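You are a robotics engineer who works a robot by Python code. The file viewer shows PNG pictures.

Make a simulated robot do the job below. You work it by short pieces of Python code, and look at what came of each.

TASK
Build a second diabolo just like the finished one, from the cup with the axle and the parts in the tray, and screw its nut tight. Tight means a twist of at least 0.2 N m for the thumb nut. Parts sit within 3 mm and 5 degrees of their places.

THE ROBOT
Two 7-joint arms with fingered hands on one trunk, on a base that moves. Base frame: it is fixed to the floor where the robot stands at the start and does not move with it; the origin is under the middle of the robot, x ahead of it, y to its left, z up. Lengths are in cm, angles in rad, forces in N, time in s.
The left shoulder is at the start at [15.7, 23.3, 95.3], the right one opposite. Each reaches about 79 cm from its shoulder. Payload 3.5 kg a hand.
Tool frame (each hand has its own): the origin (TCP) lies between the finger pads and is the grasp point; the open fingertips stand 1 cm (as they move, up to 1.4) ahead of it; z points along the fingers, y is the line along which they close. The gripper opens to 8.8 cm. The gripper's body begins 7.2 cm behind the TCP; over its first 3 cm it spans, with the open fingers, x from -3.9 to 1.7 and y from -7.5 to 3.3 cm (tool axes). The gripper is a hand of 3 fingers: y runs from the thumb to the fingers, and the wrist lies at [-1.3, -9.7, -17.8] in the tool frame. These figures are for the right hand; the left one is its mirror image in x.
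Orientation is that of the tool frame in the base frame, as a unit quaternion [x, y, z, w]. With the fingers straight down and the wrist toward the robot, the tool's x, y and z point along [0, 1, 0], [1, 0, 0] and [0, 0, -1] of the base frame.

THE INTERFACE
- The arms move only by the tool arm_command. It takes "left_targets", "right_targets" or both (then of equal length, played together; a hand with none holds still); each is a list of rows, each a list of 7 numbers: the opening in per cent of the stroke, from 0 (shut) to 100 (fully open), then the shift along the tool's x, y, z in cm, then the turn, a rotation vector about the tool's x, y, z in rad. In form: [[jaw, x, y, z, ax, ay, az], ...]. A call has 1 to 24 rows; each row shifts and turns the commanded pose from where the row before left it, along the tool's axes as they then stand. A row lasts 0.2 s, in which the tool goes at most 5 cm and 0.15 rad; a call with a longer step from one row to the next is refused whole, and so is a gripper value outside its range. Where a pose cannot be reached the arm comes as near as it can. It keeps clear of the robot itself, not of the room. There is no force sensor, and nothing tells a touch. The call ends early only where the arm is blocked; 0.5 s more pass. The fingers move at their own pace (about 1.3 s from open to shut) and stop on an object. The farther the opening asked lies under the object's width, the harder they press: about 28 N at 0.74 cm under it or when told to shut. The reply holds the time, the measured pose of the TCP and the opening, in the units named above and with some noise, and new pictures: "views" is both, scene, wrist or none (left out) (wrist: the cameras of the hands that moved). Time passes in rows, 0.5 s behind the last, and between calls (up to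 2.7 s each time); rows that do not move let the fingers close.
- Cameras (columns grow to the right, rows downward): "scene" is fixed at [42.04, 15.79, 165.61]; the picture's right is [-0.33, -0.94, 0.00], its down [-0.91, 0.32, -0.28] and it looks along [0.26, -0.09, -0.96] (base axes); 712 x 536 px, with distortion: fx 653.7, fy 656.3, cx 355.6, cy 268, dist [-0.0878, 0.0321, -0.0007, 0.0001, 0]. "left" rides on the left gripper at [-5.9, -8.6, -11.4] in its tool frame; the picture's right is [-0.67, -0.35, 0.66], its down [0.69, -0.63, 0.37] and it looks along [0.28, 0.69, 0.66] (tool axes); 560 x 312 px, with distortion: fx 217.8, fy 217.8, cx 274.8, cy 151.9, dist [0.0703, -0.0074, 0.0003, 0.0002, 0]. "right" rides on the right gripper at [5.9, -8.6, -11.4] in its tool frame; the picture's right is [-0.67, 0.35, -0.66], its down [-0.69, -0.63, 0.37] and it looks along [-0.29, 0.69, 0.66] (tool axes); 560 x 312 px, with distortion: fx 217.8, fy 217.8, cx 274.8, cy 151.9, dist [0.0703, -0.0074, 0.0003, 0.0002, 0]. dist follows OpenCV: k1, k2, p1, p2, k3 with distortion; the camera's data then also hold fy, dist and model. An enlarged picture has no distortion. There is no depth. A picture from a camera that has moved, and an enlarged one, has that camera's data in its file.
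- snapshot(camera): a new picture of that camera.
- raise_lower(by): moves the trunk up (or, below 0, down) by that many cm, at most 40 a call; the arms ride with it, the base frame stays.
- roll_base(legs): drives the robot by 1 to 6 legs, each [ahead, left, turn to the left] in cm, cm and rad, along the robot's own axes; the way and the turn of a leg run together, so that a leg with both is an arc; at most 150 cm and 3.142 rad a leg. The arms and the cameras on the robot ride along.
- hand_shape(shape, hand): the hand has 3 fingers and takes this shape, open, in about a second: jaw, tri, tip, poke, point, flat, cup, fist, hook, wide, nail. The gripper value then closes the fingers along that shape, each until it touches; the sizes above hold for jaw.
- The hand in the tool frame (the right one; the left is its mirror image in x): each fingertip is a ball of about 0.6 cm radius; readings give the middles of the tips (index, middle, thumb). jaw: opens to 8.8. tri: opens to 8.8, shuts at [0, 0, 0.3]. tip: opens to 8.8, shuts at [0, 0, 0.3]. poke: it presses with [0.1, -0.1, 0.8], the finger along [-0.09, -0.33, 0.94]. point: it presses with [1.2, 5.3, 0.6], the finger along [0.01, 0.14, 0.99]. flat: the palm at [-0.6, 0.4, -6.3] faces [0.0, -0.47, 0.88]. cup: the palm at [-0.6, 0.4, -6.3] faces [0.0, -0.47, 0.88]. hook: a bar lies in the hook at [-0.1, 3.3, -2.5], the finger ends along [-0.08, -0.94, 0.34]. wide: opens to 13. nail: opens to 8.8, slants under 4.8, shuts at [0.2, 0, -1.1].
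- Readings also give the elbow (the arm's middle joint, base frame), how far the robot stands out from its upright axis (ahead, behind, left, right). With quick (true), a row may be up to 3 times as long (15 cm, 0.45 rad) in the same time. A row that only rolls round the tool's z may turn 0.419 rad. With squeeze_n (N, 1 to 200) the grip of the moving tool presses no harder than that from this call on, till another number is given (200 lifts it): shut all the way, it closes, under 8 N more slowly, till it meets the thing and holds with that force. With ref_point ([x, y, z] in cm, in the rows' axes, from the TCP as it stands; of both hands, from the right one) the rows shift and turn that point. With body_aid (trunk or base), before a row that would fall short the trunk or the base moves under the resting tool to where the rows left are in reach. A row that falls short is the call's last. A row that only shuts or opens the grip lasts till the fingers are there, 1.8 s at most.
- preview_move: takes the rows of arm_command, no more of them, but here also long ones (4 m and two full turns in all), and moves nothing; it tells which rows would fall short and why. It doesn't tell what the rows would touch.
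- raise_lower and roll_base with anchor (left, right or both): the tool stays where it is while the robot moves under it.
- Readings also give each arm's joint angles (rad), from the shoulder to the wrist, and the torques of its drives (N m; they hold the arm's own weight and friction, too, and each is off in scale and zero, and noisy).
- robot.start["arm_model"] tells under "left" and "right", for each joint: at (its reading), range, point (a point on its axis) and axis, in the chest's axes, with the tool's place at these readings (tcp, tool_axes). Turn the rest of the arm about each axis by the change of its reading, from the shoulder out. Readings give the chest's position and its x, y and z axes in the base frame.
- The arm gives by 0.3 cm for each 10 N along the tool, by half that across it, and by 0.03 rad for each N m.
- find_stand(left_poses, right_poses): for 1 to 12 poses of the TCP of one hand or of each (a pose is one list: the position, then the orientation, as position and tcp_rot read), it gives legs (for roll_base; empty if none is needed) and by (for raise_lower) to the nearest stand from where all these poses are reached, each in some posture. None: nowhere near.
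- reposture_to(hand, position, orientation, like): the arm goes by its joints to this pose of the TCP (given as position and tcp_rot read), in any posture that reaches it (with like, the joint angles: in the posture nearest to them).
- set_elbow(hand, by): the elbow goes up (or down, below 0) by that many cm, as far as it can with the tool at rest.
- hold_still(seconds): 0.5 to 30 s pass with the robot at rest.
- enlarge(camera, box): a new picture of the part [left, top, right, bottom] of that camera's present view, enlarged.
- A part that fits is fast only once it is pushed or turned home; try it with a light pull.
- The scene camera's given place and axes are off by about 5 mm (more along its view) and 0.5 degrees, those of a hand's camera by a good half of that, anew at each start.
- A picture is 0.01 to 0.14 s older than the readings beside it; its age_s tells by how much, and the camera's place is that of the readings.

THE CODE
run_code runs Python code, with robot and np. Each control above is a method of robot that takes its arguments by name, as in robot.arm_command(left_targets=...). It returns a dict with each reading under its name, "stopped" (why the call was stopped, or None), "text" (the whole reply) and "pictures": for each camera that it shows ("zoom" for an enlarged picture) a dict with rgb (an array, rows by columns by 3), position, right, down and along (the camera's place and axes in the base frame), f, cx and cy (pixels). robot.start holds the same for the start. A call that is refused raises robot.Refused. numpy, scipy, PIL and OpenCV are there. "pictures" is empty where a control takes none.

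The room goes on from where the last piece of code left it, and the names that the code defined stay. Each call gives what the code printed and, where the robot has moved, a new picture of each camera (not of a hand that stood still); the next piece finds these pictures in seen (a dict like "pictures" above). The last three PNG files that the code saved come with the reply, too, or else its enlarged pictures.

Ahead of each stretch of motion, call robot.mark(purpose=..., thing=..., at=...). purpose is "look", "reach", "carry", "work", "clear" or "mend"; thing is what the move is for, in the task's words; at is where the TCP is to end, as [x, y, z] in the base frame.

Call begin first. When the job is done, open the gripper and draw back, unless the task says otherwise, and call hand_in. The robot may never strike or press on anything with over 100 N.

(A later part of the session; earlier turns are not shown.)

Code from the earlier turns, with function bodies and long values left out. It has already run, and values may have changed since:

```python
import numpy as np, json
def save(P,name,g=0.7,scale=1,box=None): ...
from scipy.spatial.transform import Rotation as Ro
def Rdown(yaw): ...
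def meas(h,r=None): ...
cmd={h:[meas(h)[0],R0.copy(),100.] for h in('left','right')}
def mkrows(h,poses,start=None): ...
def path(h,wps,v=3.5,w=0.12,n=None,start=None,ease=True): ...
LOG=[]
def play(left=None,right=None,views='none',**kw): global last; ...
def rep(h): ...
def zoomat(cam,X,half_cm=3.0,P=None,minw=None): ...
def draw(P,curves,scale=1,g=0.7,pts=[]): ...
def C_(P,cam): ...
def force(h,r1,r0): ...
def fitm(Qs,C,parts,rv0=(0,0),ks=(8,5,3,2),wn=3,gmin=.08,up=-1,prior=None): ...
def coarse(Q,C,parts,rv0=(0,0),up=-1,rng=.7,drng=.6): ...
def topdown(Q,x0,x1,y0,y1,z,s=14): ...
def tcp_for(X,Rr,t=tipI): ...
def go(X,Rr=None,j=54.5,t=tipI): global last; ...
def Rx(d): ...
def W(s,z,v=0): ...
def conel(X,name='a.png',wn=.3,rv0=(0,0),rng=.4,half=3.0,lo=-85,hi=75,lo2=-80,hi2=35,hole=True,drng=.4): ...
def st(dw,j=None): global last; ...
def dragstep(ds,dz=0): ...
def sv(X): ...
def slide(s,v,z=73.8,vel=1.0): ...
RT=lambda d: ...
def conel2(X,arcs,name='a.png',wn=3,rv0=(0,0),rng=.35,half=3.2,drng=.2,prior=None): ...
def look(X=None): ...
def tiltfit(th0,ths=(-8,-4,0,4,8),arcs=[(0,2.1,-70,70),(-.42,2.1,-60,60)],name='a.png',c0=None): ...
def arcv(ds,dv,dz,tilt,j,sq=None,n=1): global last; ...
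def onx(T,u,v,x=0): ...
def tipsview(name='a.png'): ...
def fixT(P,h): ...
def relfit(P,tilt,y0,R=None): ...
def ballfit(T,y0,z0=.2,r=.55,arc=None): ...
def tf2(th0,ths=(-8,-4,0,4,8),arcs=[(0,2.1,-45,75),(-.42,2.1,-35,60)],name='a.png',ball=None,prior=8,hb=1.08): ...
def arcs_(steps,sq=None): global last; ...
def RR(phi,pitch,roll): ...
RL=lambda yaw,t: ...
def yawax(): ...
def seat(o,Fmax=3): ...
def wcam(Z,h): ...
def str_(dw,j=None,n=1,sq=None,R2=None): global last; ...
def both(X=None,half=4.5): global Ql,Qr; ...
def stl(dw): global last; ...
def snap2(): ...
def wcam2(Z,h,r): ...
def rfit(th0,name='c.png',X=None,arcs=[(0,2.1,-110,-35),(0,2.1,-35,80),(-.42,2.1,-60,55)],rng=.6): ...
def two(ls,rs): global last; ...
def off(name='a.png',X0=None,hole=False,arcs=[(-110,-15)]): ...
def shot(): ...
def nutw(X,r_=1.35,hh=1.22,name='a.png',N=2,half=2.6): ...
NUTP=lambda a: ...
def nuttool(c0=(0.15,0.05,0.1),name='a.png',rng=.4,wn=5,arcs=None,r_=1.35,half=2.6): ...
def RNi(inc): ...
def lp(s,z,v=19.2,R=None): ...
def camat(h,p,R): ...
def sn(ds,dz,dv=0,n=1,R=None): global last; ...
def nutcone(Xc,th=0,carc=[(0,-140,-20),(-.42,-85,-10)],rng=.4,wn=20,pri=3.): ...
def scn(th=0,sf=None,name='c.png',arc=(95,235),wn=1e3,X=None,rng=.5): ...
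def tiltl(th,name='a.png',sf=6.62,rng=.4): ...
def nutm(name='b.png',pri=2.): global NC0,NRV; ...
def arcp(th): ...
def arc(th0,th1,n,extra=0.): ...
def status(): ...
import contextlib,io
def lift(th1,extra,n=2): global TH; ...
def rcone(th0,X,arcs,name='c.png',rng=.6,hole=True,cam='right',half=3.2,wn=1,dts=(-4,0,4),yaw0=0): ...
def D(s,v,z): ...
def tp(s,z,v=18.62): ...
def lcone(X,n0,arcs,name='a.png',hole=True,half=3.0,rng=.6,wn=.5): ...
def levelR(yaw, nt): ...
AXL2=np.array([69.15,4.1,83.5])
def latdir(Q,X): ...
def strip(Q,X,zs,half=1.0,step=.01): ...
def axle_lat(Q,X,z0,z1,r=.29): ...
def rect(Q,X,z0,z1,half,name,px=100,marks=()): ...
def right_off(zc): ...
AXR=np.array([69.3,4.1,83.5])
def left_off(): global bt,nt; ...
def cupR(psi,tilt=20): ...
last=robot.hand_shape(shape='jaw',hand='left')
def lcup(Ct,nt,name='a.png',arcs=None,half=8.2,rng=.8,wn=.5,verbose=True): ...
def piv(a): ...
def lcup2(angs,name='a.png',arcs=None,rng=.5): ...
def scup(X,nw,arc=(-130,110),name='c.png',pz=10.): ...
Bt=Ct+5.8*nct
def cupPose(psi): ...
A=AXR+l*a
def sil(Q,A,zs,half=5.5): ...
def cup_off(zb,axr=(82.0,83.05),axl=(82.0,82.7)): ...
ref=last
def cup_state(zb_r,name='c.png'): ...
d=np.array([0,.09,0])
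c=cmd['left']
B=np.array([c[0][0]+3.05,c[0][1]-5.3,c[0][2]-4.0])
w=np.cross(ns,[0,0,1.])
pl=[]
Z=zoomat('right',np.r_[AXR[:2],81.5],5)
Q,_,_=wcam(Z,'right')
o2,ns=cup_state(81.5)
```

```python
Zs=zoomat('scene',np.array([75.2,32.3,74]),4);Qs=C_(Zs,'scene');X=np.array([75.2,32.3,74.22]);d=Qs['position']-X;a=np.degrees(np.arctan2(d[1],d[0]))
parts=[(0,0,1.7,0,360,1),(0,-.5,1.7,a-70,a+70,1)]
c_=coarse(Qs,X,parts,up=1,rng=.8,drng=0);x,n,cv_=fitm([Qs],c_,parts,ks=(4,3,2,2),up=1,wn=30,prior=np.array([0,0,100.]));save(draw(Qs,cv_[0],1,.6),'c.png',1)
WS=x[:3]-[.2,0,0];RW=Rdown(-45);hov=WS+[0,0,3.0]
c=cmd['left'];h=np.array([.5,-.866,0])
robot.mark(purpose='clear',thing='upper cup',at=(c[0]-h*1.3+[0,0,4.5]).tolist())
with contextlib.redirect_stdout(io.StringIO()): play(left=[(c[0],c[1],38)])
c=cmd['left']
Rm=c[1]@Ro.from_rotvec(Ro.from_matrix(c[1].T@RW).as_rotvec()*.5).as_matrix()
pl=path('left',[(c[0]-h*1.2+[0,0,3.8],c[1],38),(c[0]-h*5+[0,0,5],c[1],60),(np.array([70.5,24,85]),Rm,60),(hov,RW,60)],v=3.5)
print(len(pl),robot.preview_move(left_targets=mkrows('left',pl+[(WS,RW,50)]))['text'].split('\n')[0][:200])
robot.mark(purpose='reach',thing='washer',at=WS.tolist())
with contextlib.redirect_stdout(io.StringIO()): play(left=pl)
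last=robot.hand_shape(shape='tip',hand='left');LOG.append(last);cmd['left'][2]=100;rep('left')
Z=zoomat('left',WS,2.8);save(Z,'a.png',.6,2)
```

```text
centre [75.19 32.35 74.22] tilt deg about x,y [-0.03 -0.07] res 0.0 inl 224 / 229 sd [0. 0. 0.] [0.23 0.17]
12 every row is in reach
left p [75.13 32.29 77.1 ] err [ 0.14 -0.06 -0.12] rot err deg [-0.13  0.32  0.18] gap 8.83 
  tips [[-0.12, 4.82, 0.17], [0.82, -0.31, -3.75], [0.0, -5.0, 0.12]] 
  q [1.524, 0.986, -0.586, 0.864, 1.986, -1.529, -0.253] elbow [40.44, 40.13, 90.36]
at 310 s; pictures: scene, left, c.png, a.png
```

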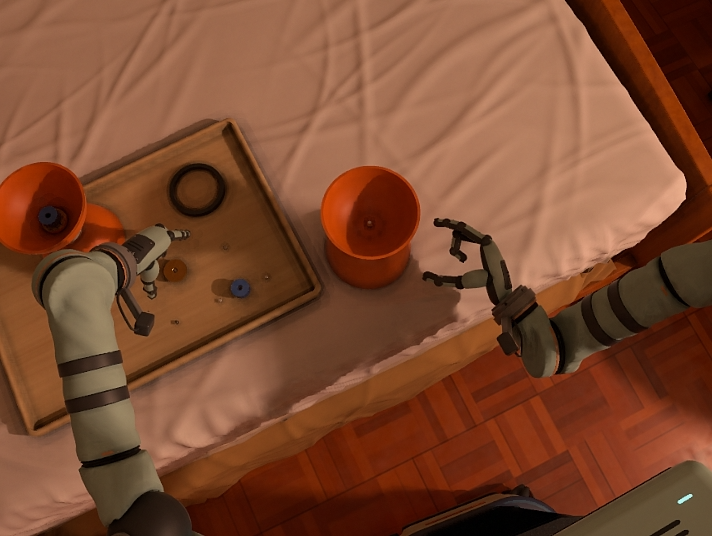

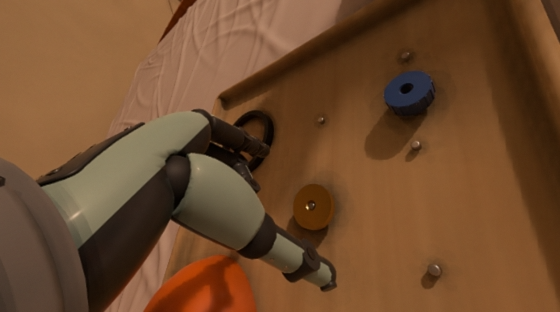

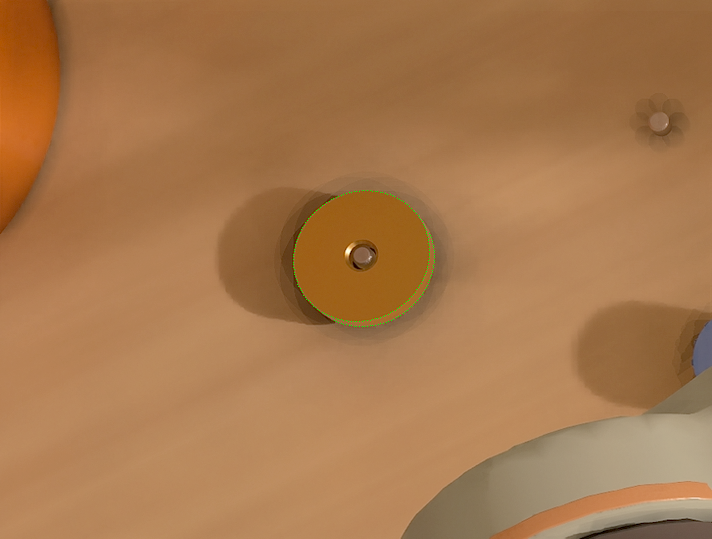

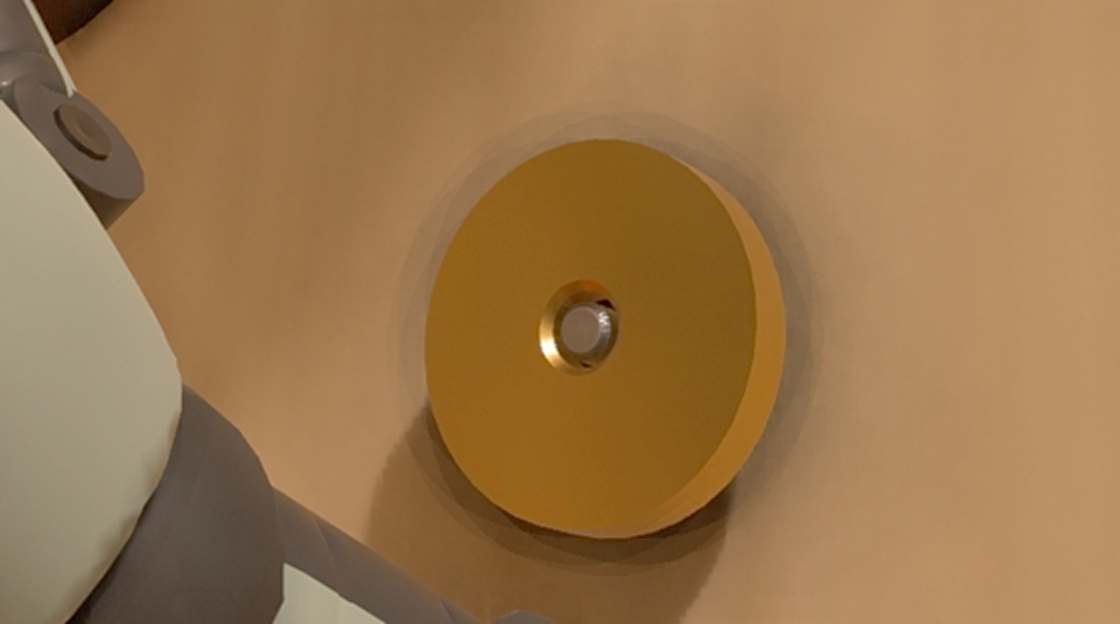

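```python
def lwash(c0,nt=(0,0,1.),arcs=None,name='a.png',half=2.8,rng=.5,wn=1,r_=1.7):
    p,R=meas('left');Z=zoomat('left',p+R@np.array(c0),half);Q,p,R=wcam(Z,'left');T=fixT(Z,'left')
    rv=np.cross([0,0,1],nt);arcs=arcs or [(0,r_,0,360),(.5,r_,165,300)]
    parts=[(0,h,r,a0,a1,1) for h,r,a0,a1 in arcs]+[(0,0,.41,0,360,.7)];s=io.StringIO()
    with contextlib.redirect_stdout(s):
        c=coarse(T,c0,parts,up=1,rng=rng,drng=.4,rv0=rv[:2]);x,n,cv_=fitm([T],c,parts,ks=(4,3,2,2),up=1,wn=wn,rv0=rv[:2])
    save(draw(T,cv_[0],2,.55),name,1);print('washer tool',x[:3],'axis',n,'| world top',p+R@x[:3],'axis',R@n,s.getvalue().split('res')[1].strip());return x[:3],n,p,R
p,R=meas('left');wt,wn_,p,R=lwash(R.T@(WS-p))
c=cmd['left'];want=np.array([0,0,-.03]);tg=c[0]+RW@(wt-want-[0,0,.35])
with contextlib.redirect_stdout(io.StringIO()): play(left=path('left',[(tg,RW,52)],n=6),squeeze_n=8)
rep('left');ref=last
WA=[(0,1.7,0,240),(.5,1.7,165,235)]
wt,wn_,p,R=lwash(want+[0,0,.35],arcs=WA,name='b.png')
```

```text
washer tool [-0.18 -0.11  2.9 ] axis [0. 0. 1.] | world top [74.98 32.21 74.25] axis [-0. -0. -1.] 0.01 inl 290 / 307 sd [0.   0.01 0.01] [0.11 0.11]
left p [74.88 32.3  74.69] err [0.1  0.   0.05] rot err deg [-0.18  0.42  0.03] gap 4.44 
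  tips [[0.02, 2.76, 0.46], [0.82, -0.29, -3.99], [0.01, -3.02, 0.19]] 
  q [1.47, 0.979, -0.578, 0.887, 1.965, -1.48, -0.281] elbow [40.07, 40.36, 89.16]
washer tool [-0.01  0.14  0.44] axis [0.01 0.   1.  ] | world top [74.91 32.2  74.21] axis [-0.  0. -1.] 0.16 inl 208 / 224 sd [0.01 0.01 0.02] [0.14 0.15]
at 312 s; pictures: scene, left, a.png, b.png
```

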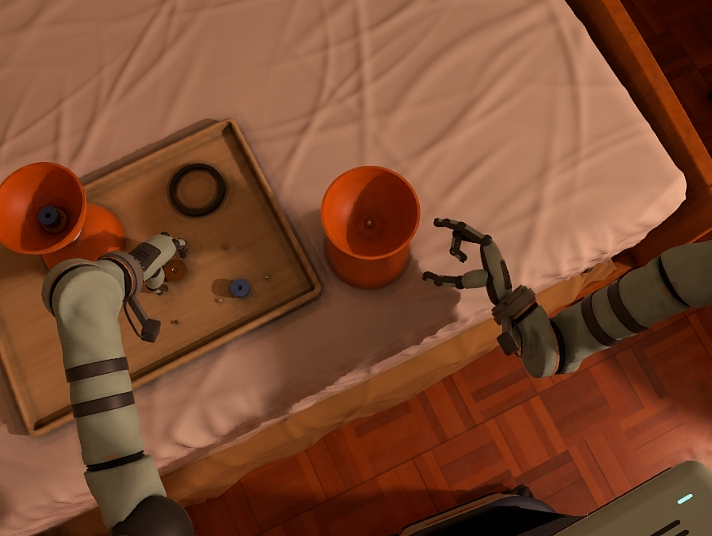

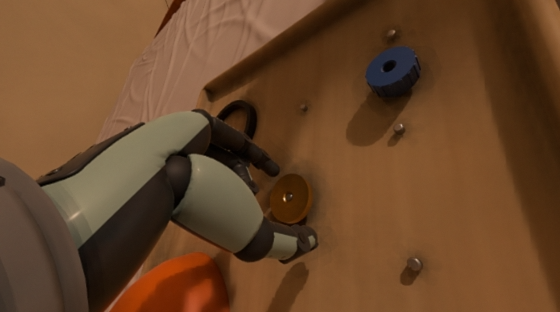

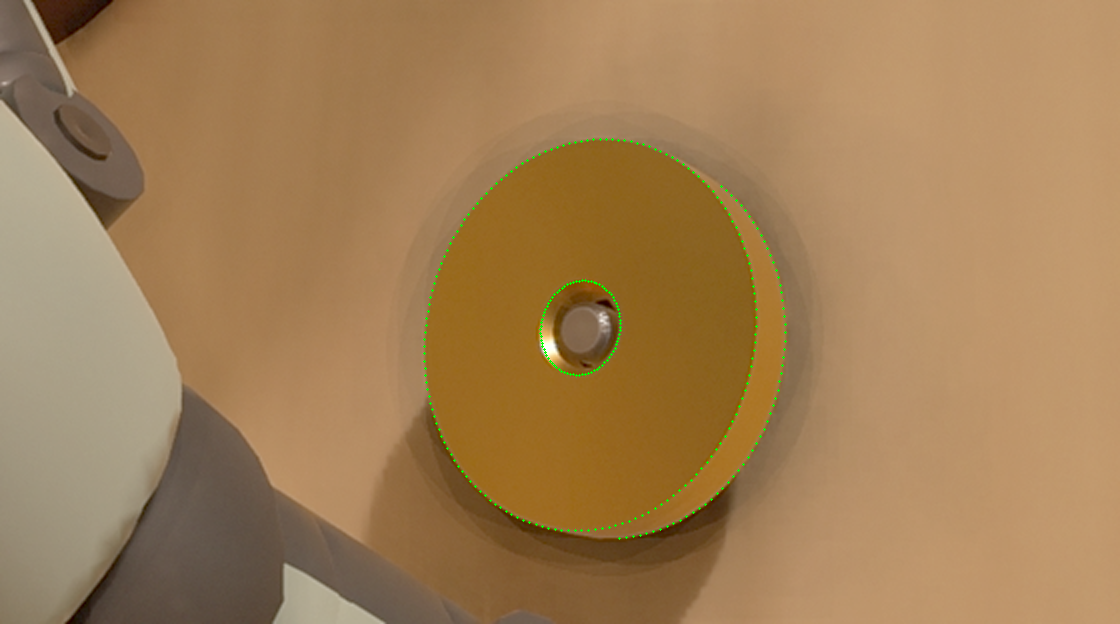

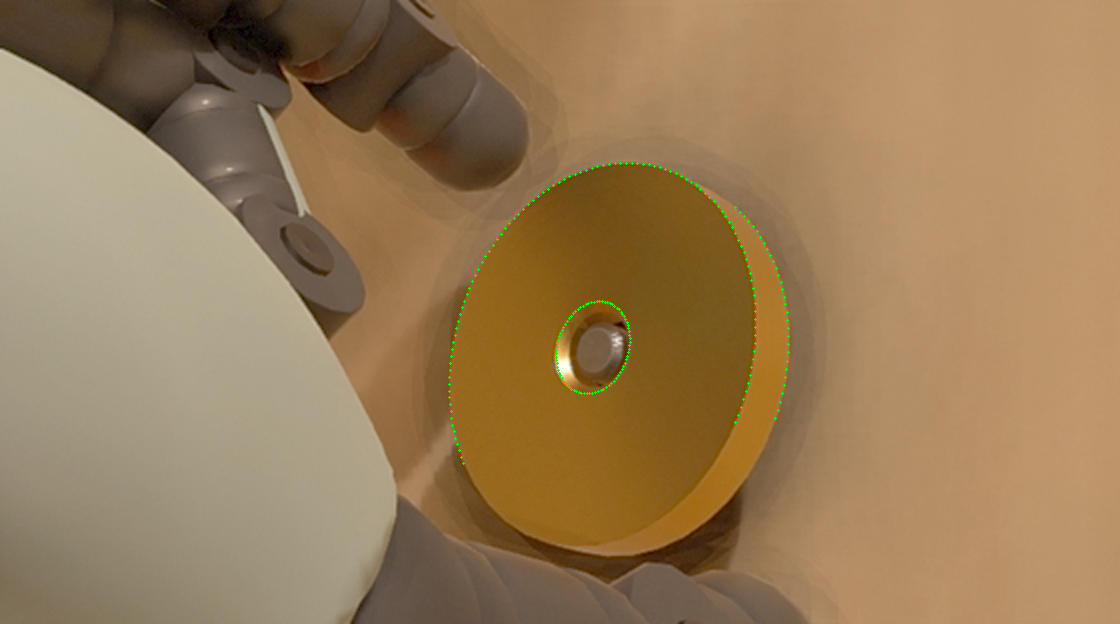

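```python
c=cmd['left'];want=np.array([0,-.03,0.0]);tg=c[0]+RW@(wt-want)
with contextlib.redirect_stdout(io.StringIO()): play(left=path('left',[(tg,RW,46)],n=3))
wt,wn_,p,R=lwash(want,arcs=WA,name='b.png')
if np.abs(wt-want).max()<.16:
    with contextlib.redirect_stdout(io.StringIO()): play(left=[(tg,RW,0)]*3,squeeze_n=8)
    rep('left');WA=[(0,1.7,0,55),(0,1.7,120,230),(.5,1.7,165,228)]
    wt,wn_,p,R=lwash(want,arcs=WA,name='b.png');print(force('left',last,ref)[0])
```

```text
washer tool [ 0.09 -0.01  0.02] axis [0.01 0.   1.  ] | world top [74.94 32.2  74.29] axis [ 0.  0. -1.] 0.16 inl 212 / 223 sd [0.01 0.01 0.02] [0.14 0.15]
left p [74.8  32.15 74.35] err [-0.09 -0.02  0.15] rot err deg [-0.28  0.38  0.03] gap 2.82 
  tips [[0.06, 1.91, 0.27], [0.79, -0.29, -4.6], [0.06, -2.1, 0.22]] 
  q [1.463, 0.976, -0.578, 0.888, 1.958, -1.47, -0.283] elbow [40.11, 40.6, 88.8]
washer tool [ 0.13 -0.08  0.02] axis [0.   0.01 1.  ] | world top [74.91 32.22 74.28] axis [ 0.01 -0.01 -1.  ] 0.23 inl 169 / 186 sd [0.01 0.02 0.02] [0.26 0.19]
[ 0.96 -1.09 -0.34]
at 315 s; pictures: scene, left, b.png
```

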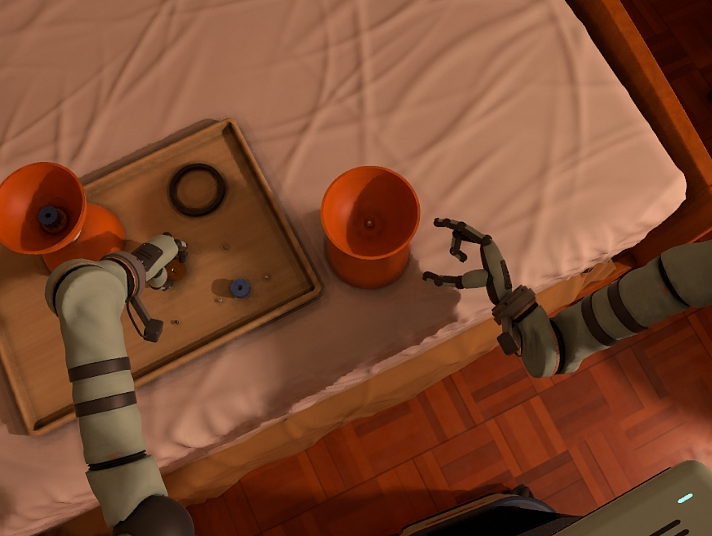

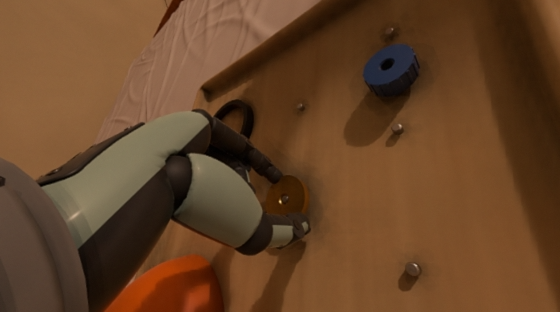

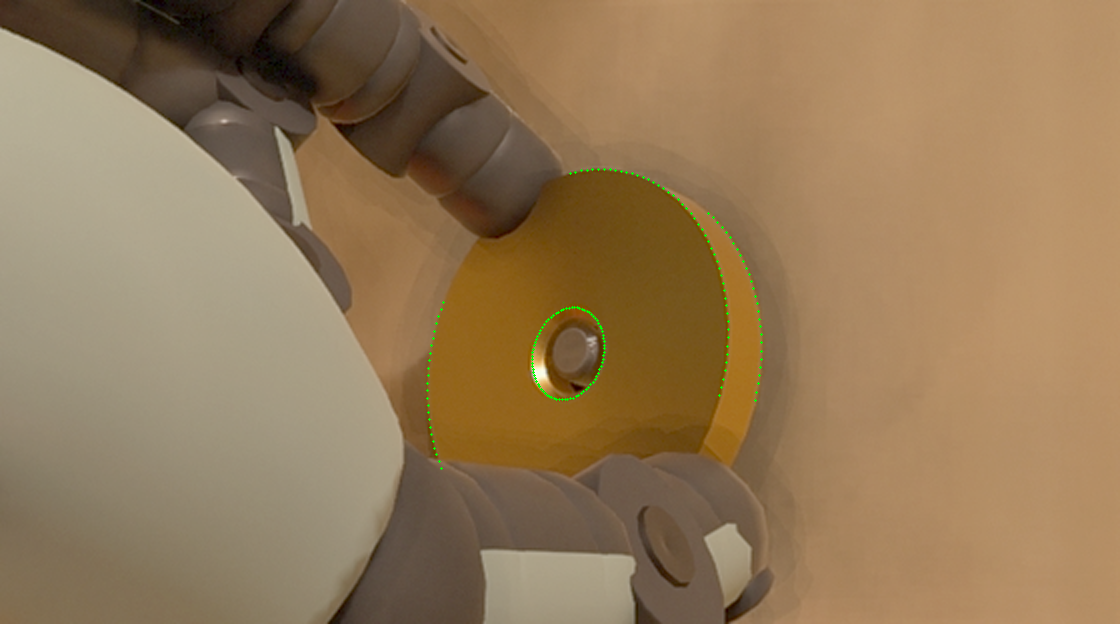

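```python
RW2=Rdown(-60);hv=np.array([69.18,4.08,89.6])-RW2@[wt[0],wt[1],0]
robot.mark(purpose='carry',thing='washer',at=[69.2,4.1,83.6])
c=cmd['left']
pl=[(c[0]+[.03,-.03,z],RW,0) for z in (.15,.5,1.1)]
pl+=path('left',[(c[0]+[0,0,3],RW,0),(np.array([72.5,20,88]),Rdown(-53),0),(np.array([70,9.5,90.4]),RW2,0),(hv,RW2,0)],v=3.2,start=pl[-1])
print(len(pl),robot.preview_move(left_targets=mkrows('left',pl+[(hv-[0,0,6.2],RW2,0)]))['text'].split('\n')[0][:200])
with contextlib.redirect_stdout(io.StringIO()): play(left=pl)
rep('left');ref=last
wt,wn_,p,R=lwash(wt,arcs=WA,name='b.png')
Z=zoomat('right',np.r_[AXR[:2],90],9);Q,_,_=wcam(Z,'right');rect(Q,A,85,98,8,'c.png',px=60)
Z=zoomat('left',np.r_[AXL2[:2],86],9);save(Z,'a.png',.6,2)
```

```text
16 every row is in reach
left p [69.04  3.73 89.9 ] err [-0.06 -0.21  0.3 ] rot err deg [-0.09  0.33 -0.2 ] gap 2.12 
  tips [[0.05, 1.71, 0.29], [0.7, -0.2, -5.03], [-0.22, -1.83, 0.31]] 
  q [1.864, 0.716, -0.77, 1.197, 1.995, -1.66, 0.3] elbow [44.87, 30.45, 96.26]
washer tool [ 0.33 -0.11  0.58] axis [-0.04  0.12  0.99] | world top [69.25  4.02 89.24] axis [ 0.02 -0.13 -0.99] 0.38 inl 89 / 140 sd [0.02 0.03 0.04] [0.58 0.45]
at 319 s; pictures: scene, left, b.png, c.png, a.png
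```

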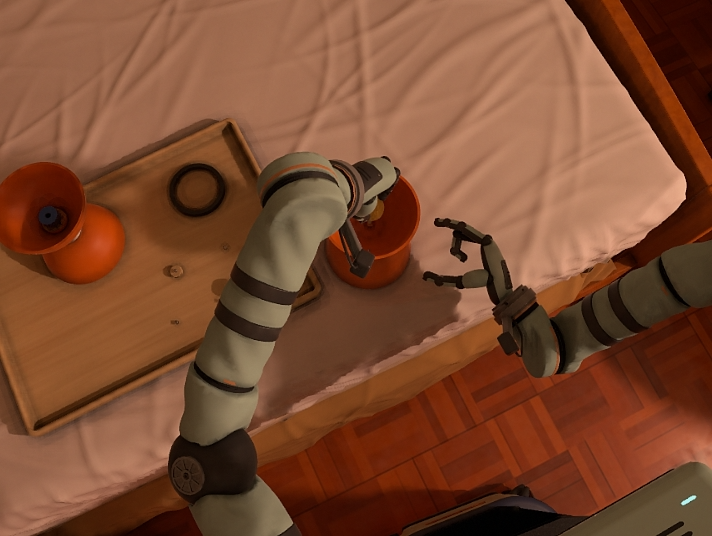

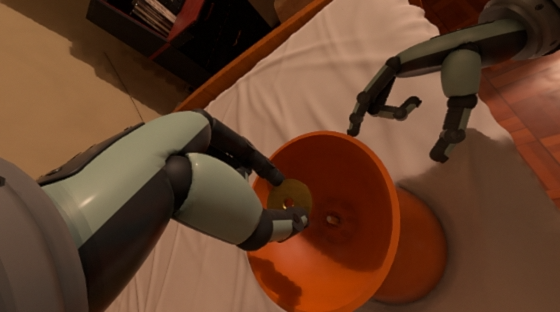

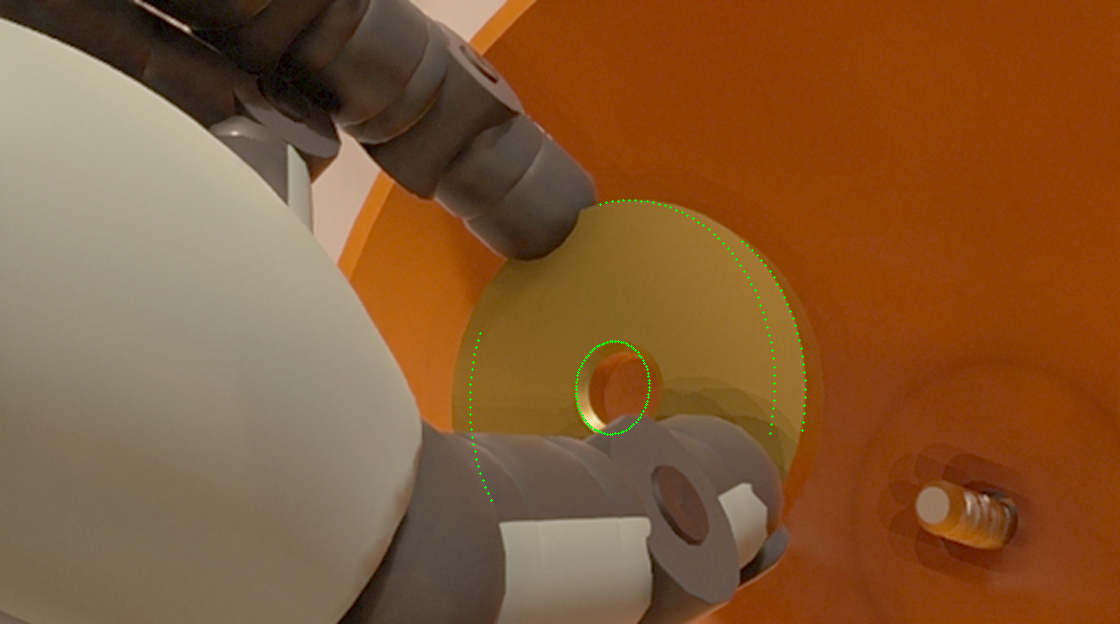

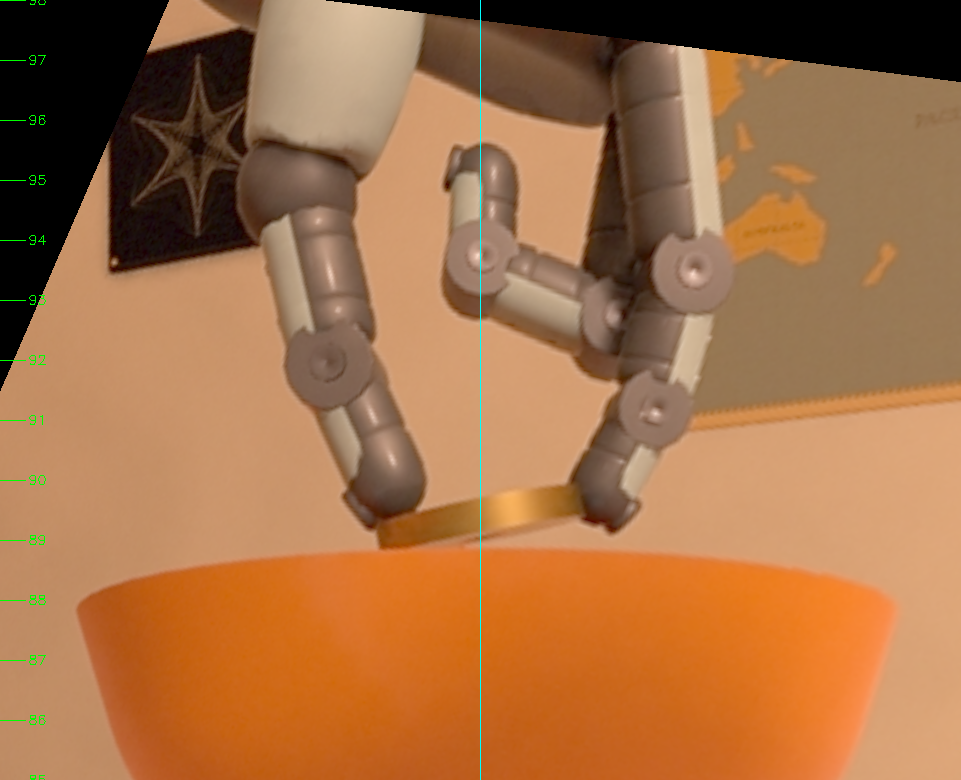

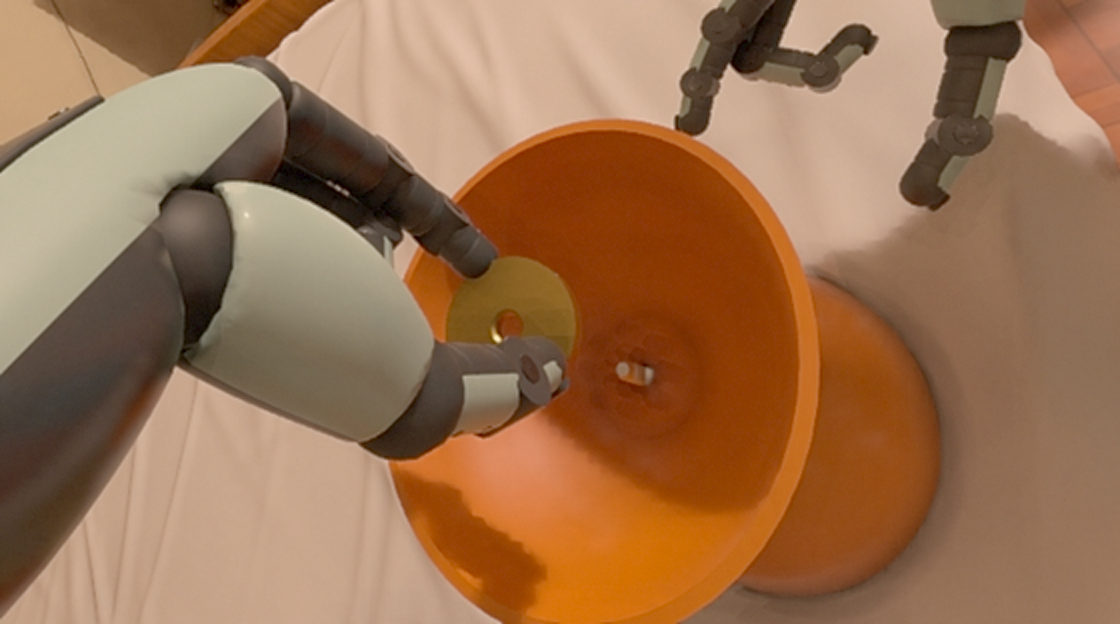

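```python
Z=zoomat('right',np.r_[AXR[:2],89.8],2.5);Q,_,_=wcam(Z,'right');rect(Q,A,88.2,91.6,3,'c.png',px=180)
Z=zoomat('left',p+R@wt,2.4);save(Z,'a.png',.5,2)
Zs=zoomat('scene',np.array([69.3,4,89]),4);save(Zs,'b.png',.55,1.3)
print(Z['age_s'] if 'age_s' in Z else '')
```

```text
0.041
at 319 s; pictures: c.png, a.png, b.png
```

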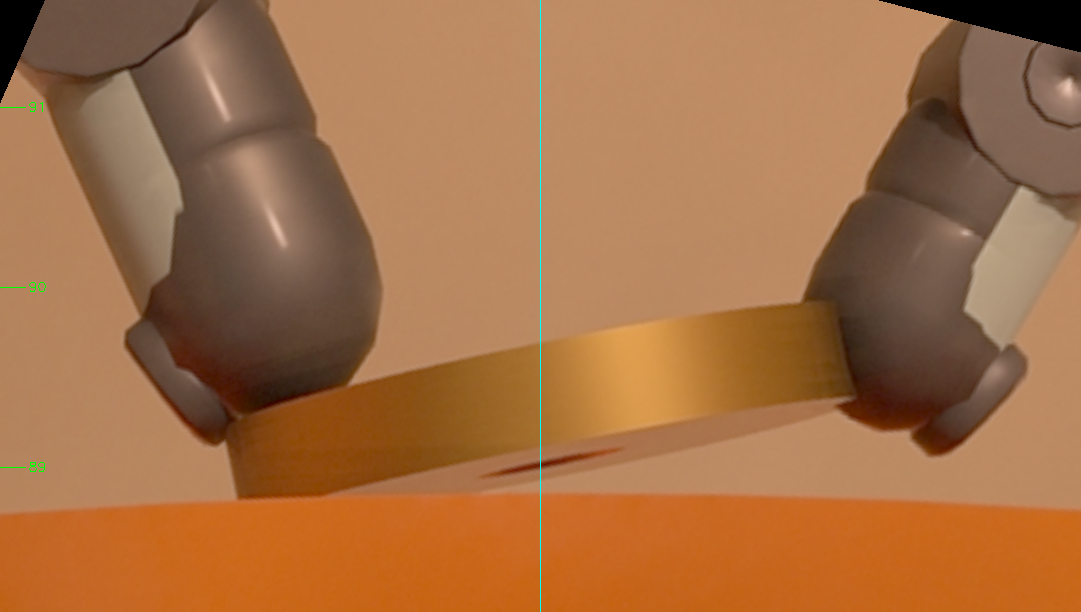

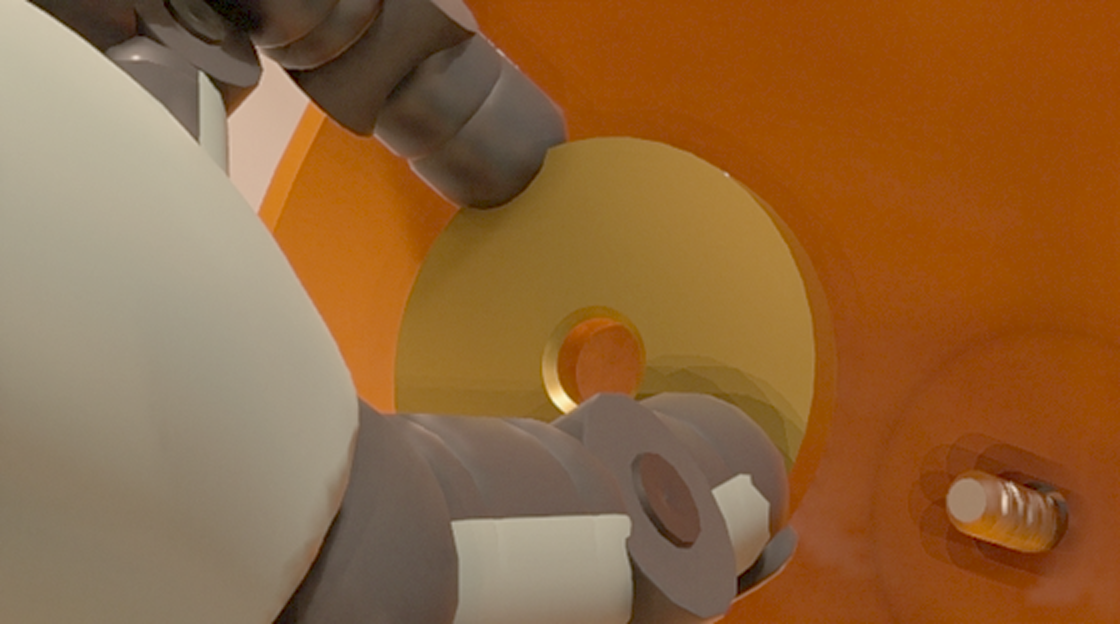

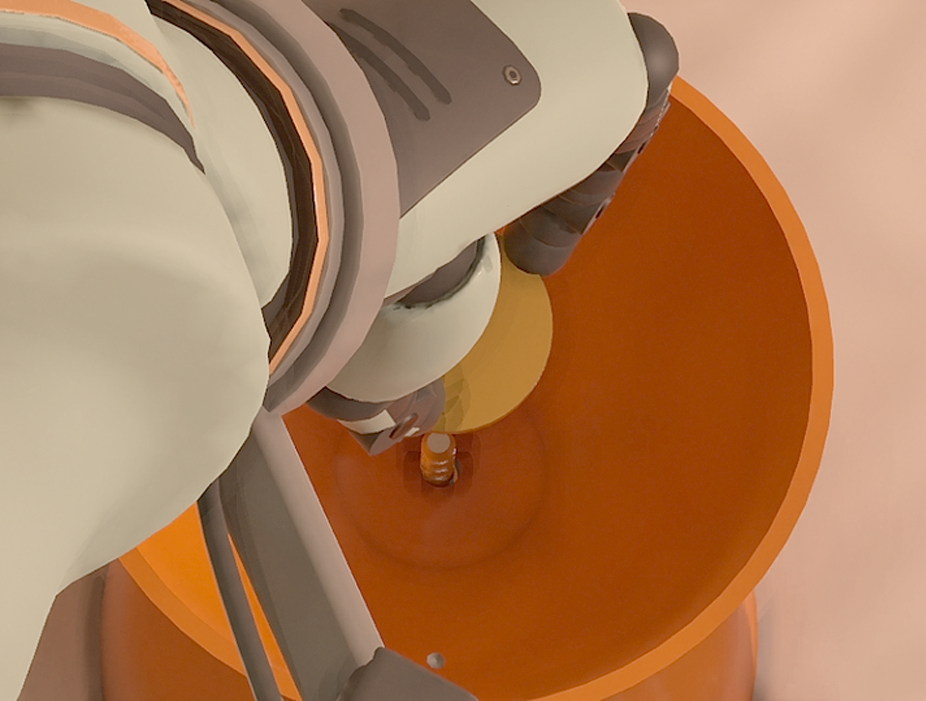

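```python
def lwash2(c0,n0,arcs,name='a.png',span=.12,half=2.4):
    p,R=meas('left');Z=zoomat('left',p+R@np.array(c0),half);Q,p,R=wcam(Z,'left');T=fixT(Z,'left');best=None
    parts=[(0,h,r,a0,a1,1) for h,r,a0,a1 in arcs]+[(0,0,.41,-30,200,1)]
    for dx in(-span,0,span):
      for dy in(-span,0,span):
        n=np.array(n0)+[dx,dy,0];n/=np.linalg.norm(n);rv=np.cross([0,0,1],n);s=io.StringIO()
        with contextlib.redirect_stdout(s):
            c=coarse(T,c0,parts,up=1,rng=.4,drng=.2,rv0=rv[:2]);x,n,cv_=fitm([T],c,parts,ks=(4,3,2,2),up=1,wn=.5,rv0=rv[:2],gmin=.04)
        inl=int(s.getvalue().split('inl')[1].split('/')[0])
        if best is None or inl>best[0]: best=(inl,x,n,cv_,s.getvalue())
    inl,x,n,cv_,txt=best
    save(draw(T,cv_[0],2,.5),name,1);print('washer tool',x[:3],'axis',n,'| world top',p+R@x[:3],'axis',R@n,txt.split('res')[1].strip());return x[:3],n,p,R
WA=[(0,1.7,-10,55),(0,1.7,115,215)]
wt,wn_,p,R=lwash2([.1,-.2,.45],[.1,.18,.98],WA)
def axle_left(name='b.png'):
    Z=zoomat('left',np.r_[AXL2[:2],86],9);Q,p,R=wcam(Z,'left');X=np.r_[AXL2[:2],87.55];d=Q['position']-X;az=np.degrees(np.arctan2(d[1],d[0]))
    parts=[(0,0,6.4,az-10,az+150,1),(0,0,6.05,az-10,az+150,1)];s=io.StringIO()
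    with contextlib.redirect_stdout(s):
        c=coarse(Q,X,parts,up=1,rng=.6,drng=.4);x,n,cv_=fitm([Q],c,parts,ks=(3,2,2,2),up=1,wn=300)
    save(draw(Q,cv_[0],2,.6),name,1);print('cup rim',x[:3],np.degrees(x[3:]),s.getvalue().split('res')[1].strip());return x[:3]
rim=axle_left()
Z=zoomat('left',AXL2,1.5);Q,p,R=wcam(Z,'left');X=np.r_[rim[:2],83.45];parts=[(0,0,.2,0,360,1)]
c=coarse(Q,X,parts,up=1,rng=.5,drng=0);x,n,cv_=fitm([Q],c,parts,ks=(3,2,2),up=1,wn=1e3,prior=np.array([0,0,100.]));save(draw(Q,cv_[0],2,.5),'c.png',1)
```

```text
washer tool [ 0.14 -0.33  0.33] axis [0.16 0.19 0.97] | world top [68.98  4.12 89.49] axis [ 0.23 -0.08 -0.97] 0.24 inl 111 / 130 sd [0.01 0.02 0.02] [0.44 0.25]
cup rim [69.16  4.08 87.58] [0.   0.01] 0.0 inl 382 / 387 sd [0.01 0.01 0.02] [0.09 0.08]
centre [69.2   4.12 83.46] tilt deg about x,y [-0. -0.] res 0.24 inl 77 / 77 sd [0.   0.   0.01] [0.03 0.03]
at 319 s; pictures: a.png, b.png, c.png
```

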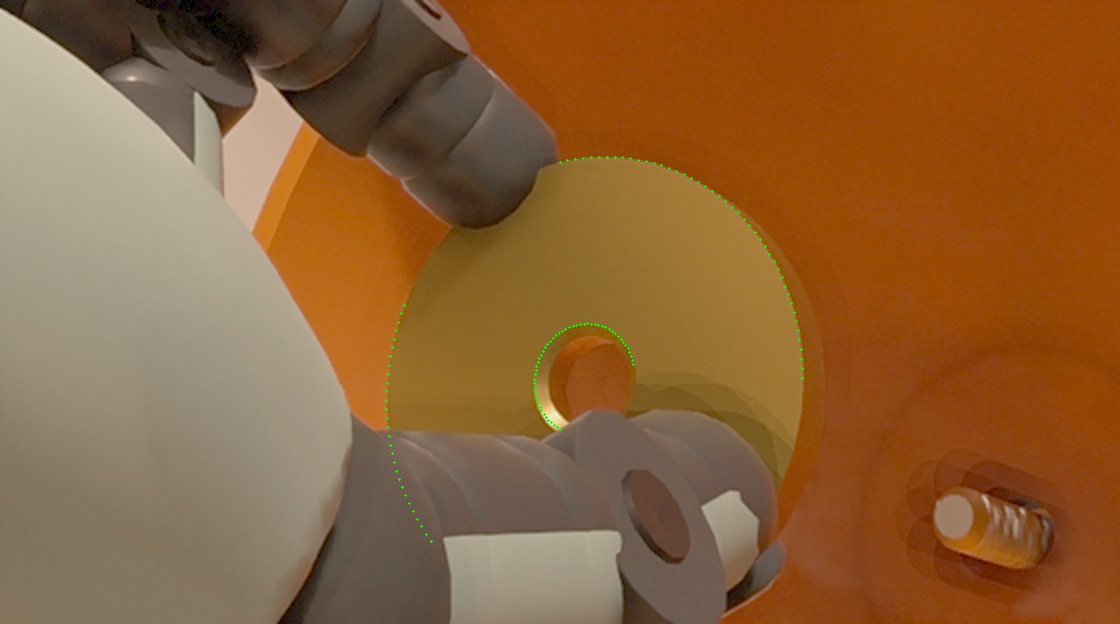

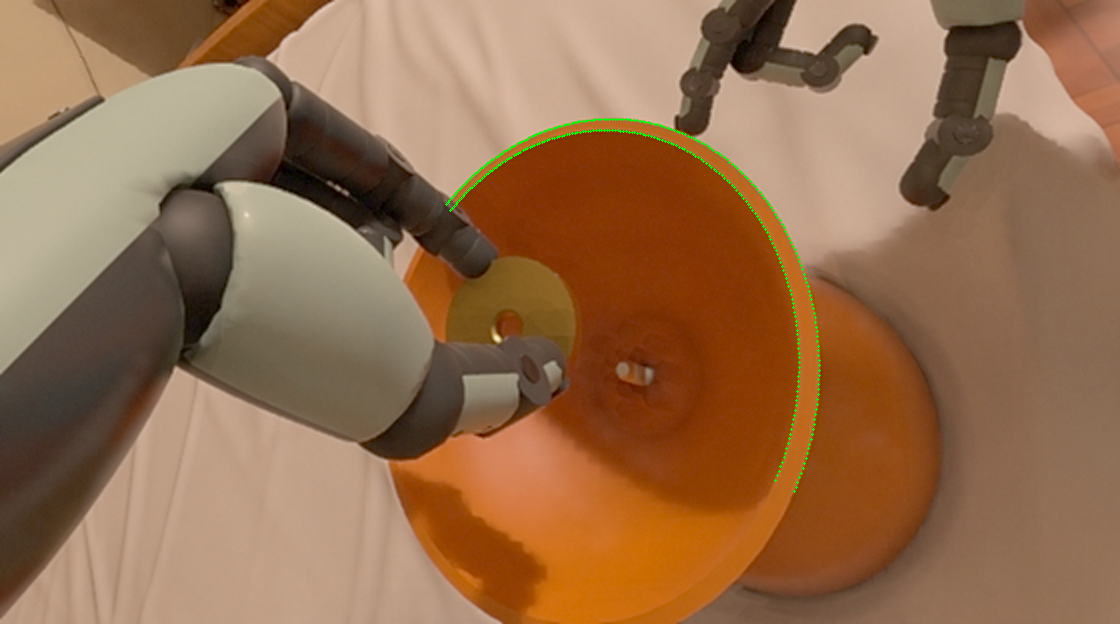

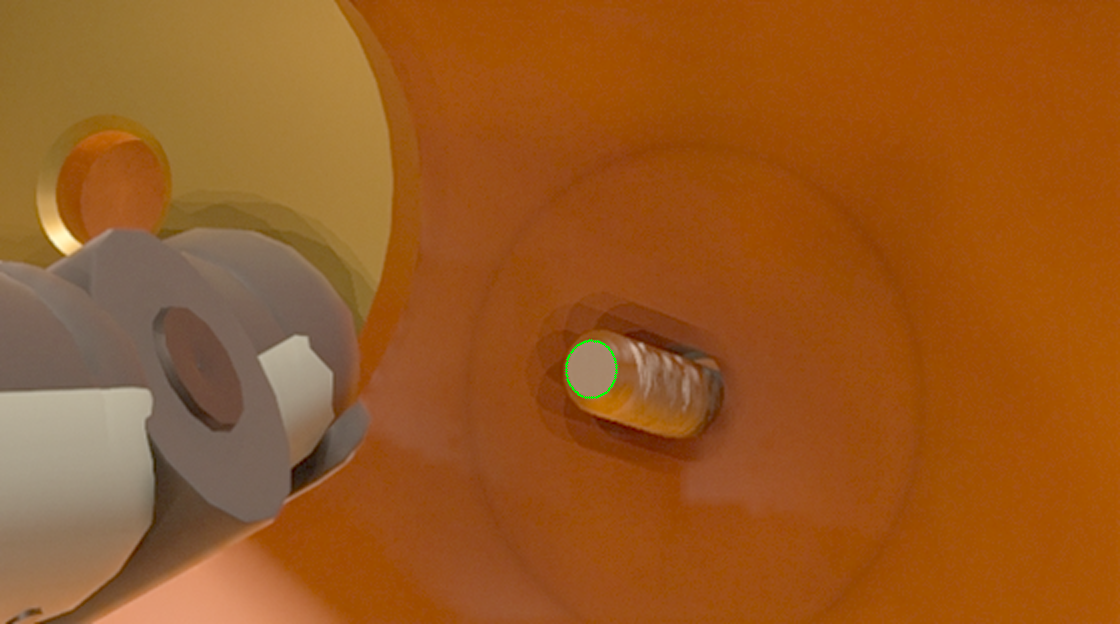

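```python
c=cmd['left'];p,R=meas('left');Z_=zoomat('left',AXL2,3);_,p,R=wcam(Z_,'left')
hb=wt+.5*wn_;off_=p-c[0]
Rl=Ro.from_rotvec(np.cross(R@wn_,[0,0,-1.])).as_matrix()@c[1]
tgt=np.r_[rim[:2],84.2]-off_*[.7,.7,.7]
H0=c[0]+c[1]@hb;pl=[];n_=10
for k,f in enumerate(.5-.5*np.cos(np.pi*np.arange(1,n_+1)/n_)):
    fr=min(1,f*1.4);Rk=c[1]@Ro.from_rotvec(Ro.from_matrix(c[1].T@Rl).as_rotvec()*fr).as_matrix()
    H=H0+(tgt-H0)*[min(1,2*f),min(1,2*f),f];pl.append((H-Rk@hb,Rk,0))
print(robot.preview_move(left_targets=mkrows('left',pl+[(pl[-1][0]-[0,0,1.5],Rl,0)]))['text'].split('\n')[0][:200])
with contextlib.redirect_stdout(io.StringIO()): play(left=pl)
rep('left');ref=last
wt,wn_,p,R=lwash2(wt,wn_,WA,span=.06);rim=axle_left()
print('hole bottom - axle',p+R@(wt+.5*wn_)-np.r_[rim[:2],83.45])
Zs=zoomat('scene',np.array([69.3,4,84]),4);save(Zs,'c.png',.55,1.3)
```

```text
every row is in reach
left p [69.3   3.68 84.91] err [-0.03 -0.15  0.08] rot err deg [-0.27 -0.1  -0.33] gap 2.13 
  tips [[0.05, 1.71, 0.29], [0.7, -0.2, -5.03], [-0.07, -1.76, 0.14]] 
  q [1.899, 0.583, -0.834, 0.897, 2.128, -1.822, 0.274] elbow [45.86, 26.02, 95.71]
washer tool [ 0.15 -0.36  0.25] axis [0.16 0.18 0.97] | world top [69.17  4.05 84.68] axis [ 0.    0.01 -1.  ] 0.25 inl 110 / 126 sd [0.01 0.02 0.02] [0.43 0.27]
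cup rim [69.27  3.98 87.65] [-0.01 -0.  ] 0.01 inl 376 / 387 sd [0.   0.01 0.02] [0.09 0.08]
hole bottom - axle [-0.1   0.08  0.73]
at 321 s; pictures: scene, left, a.png, b.png, c.png
```

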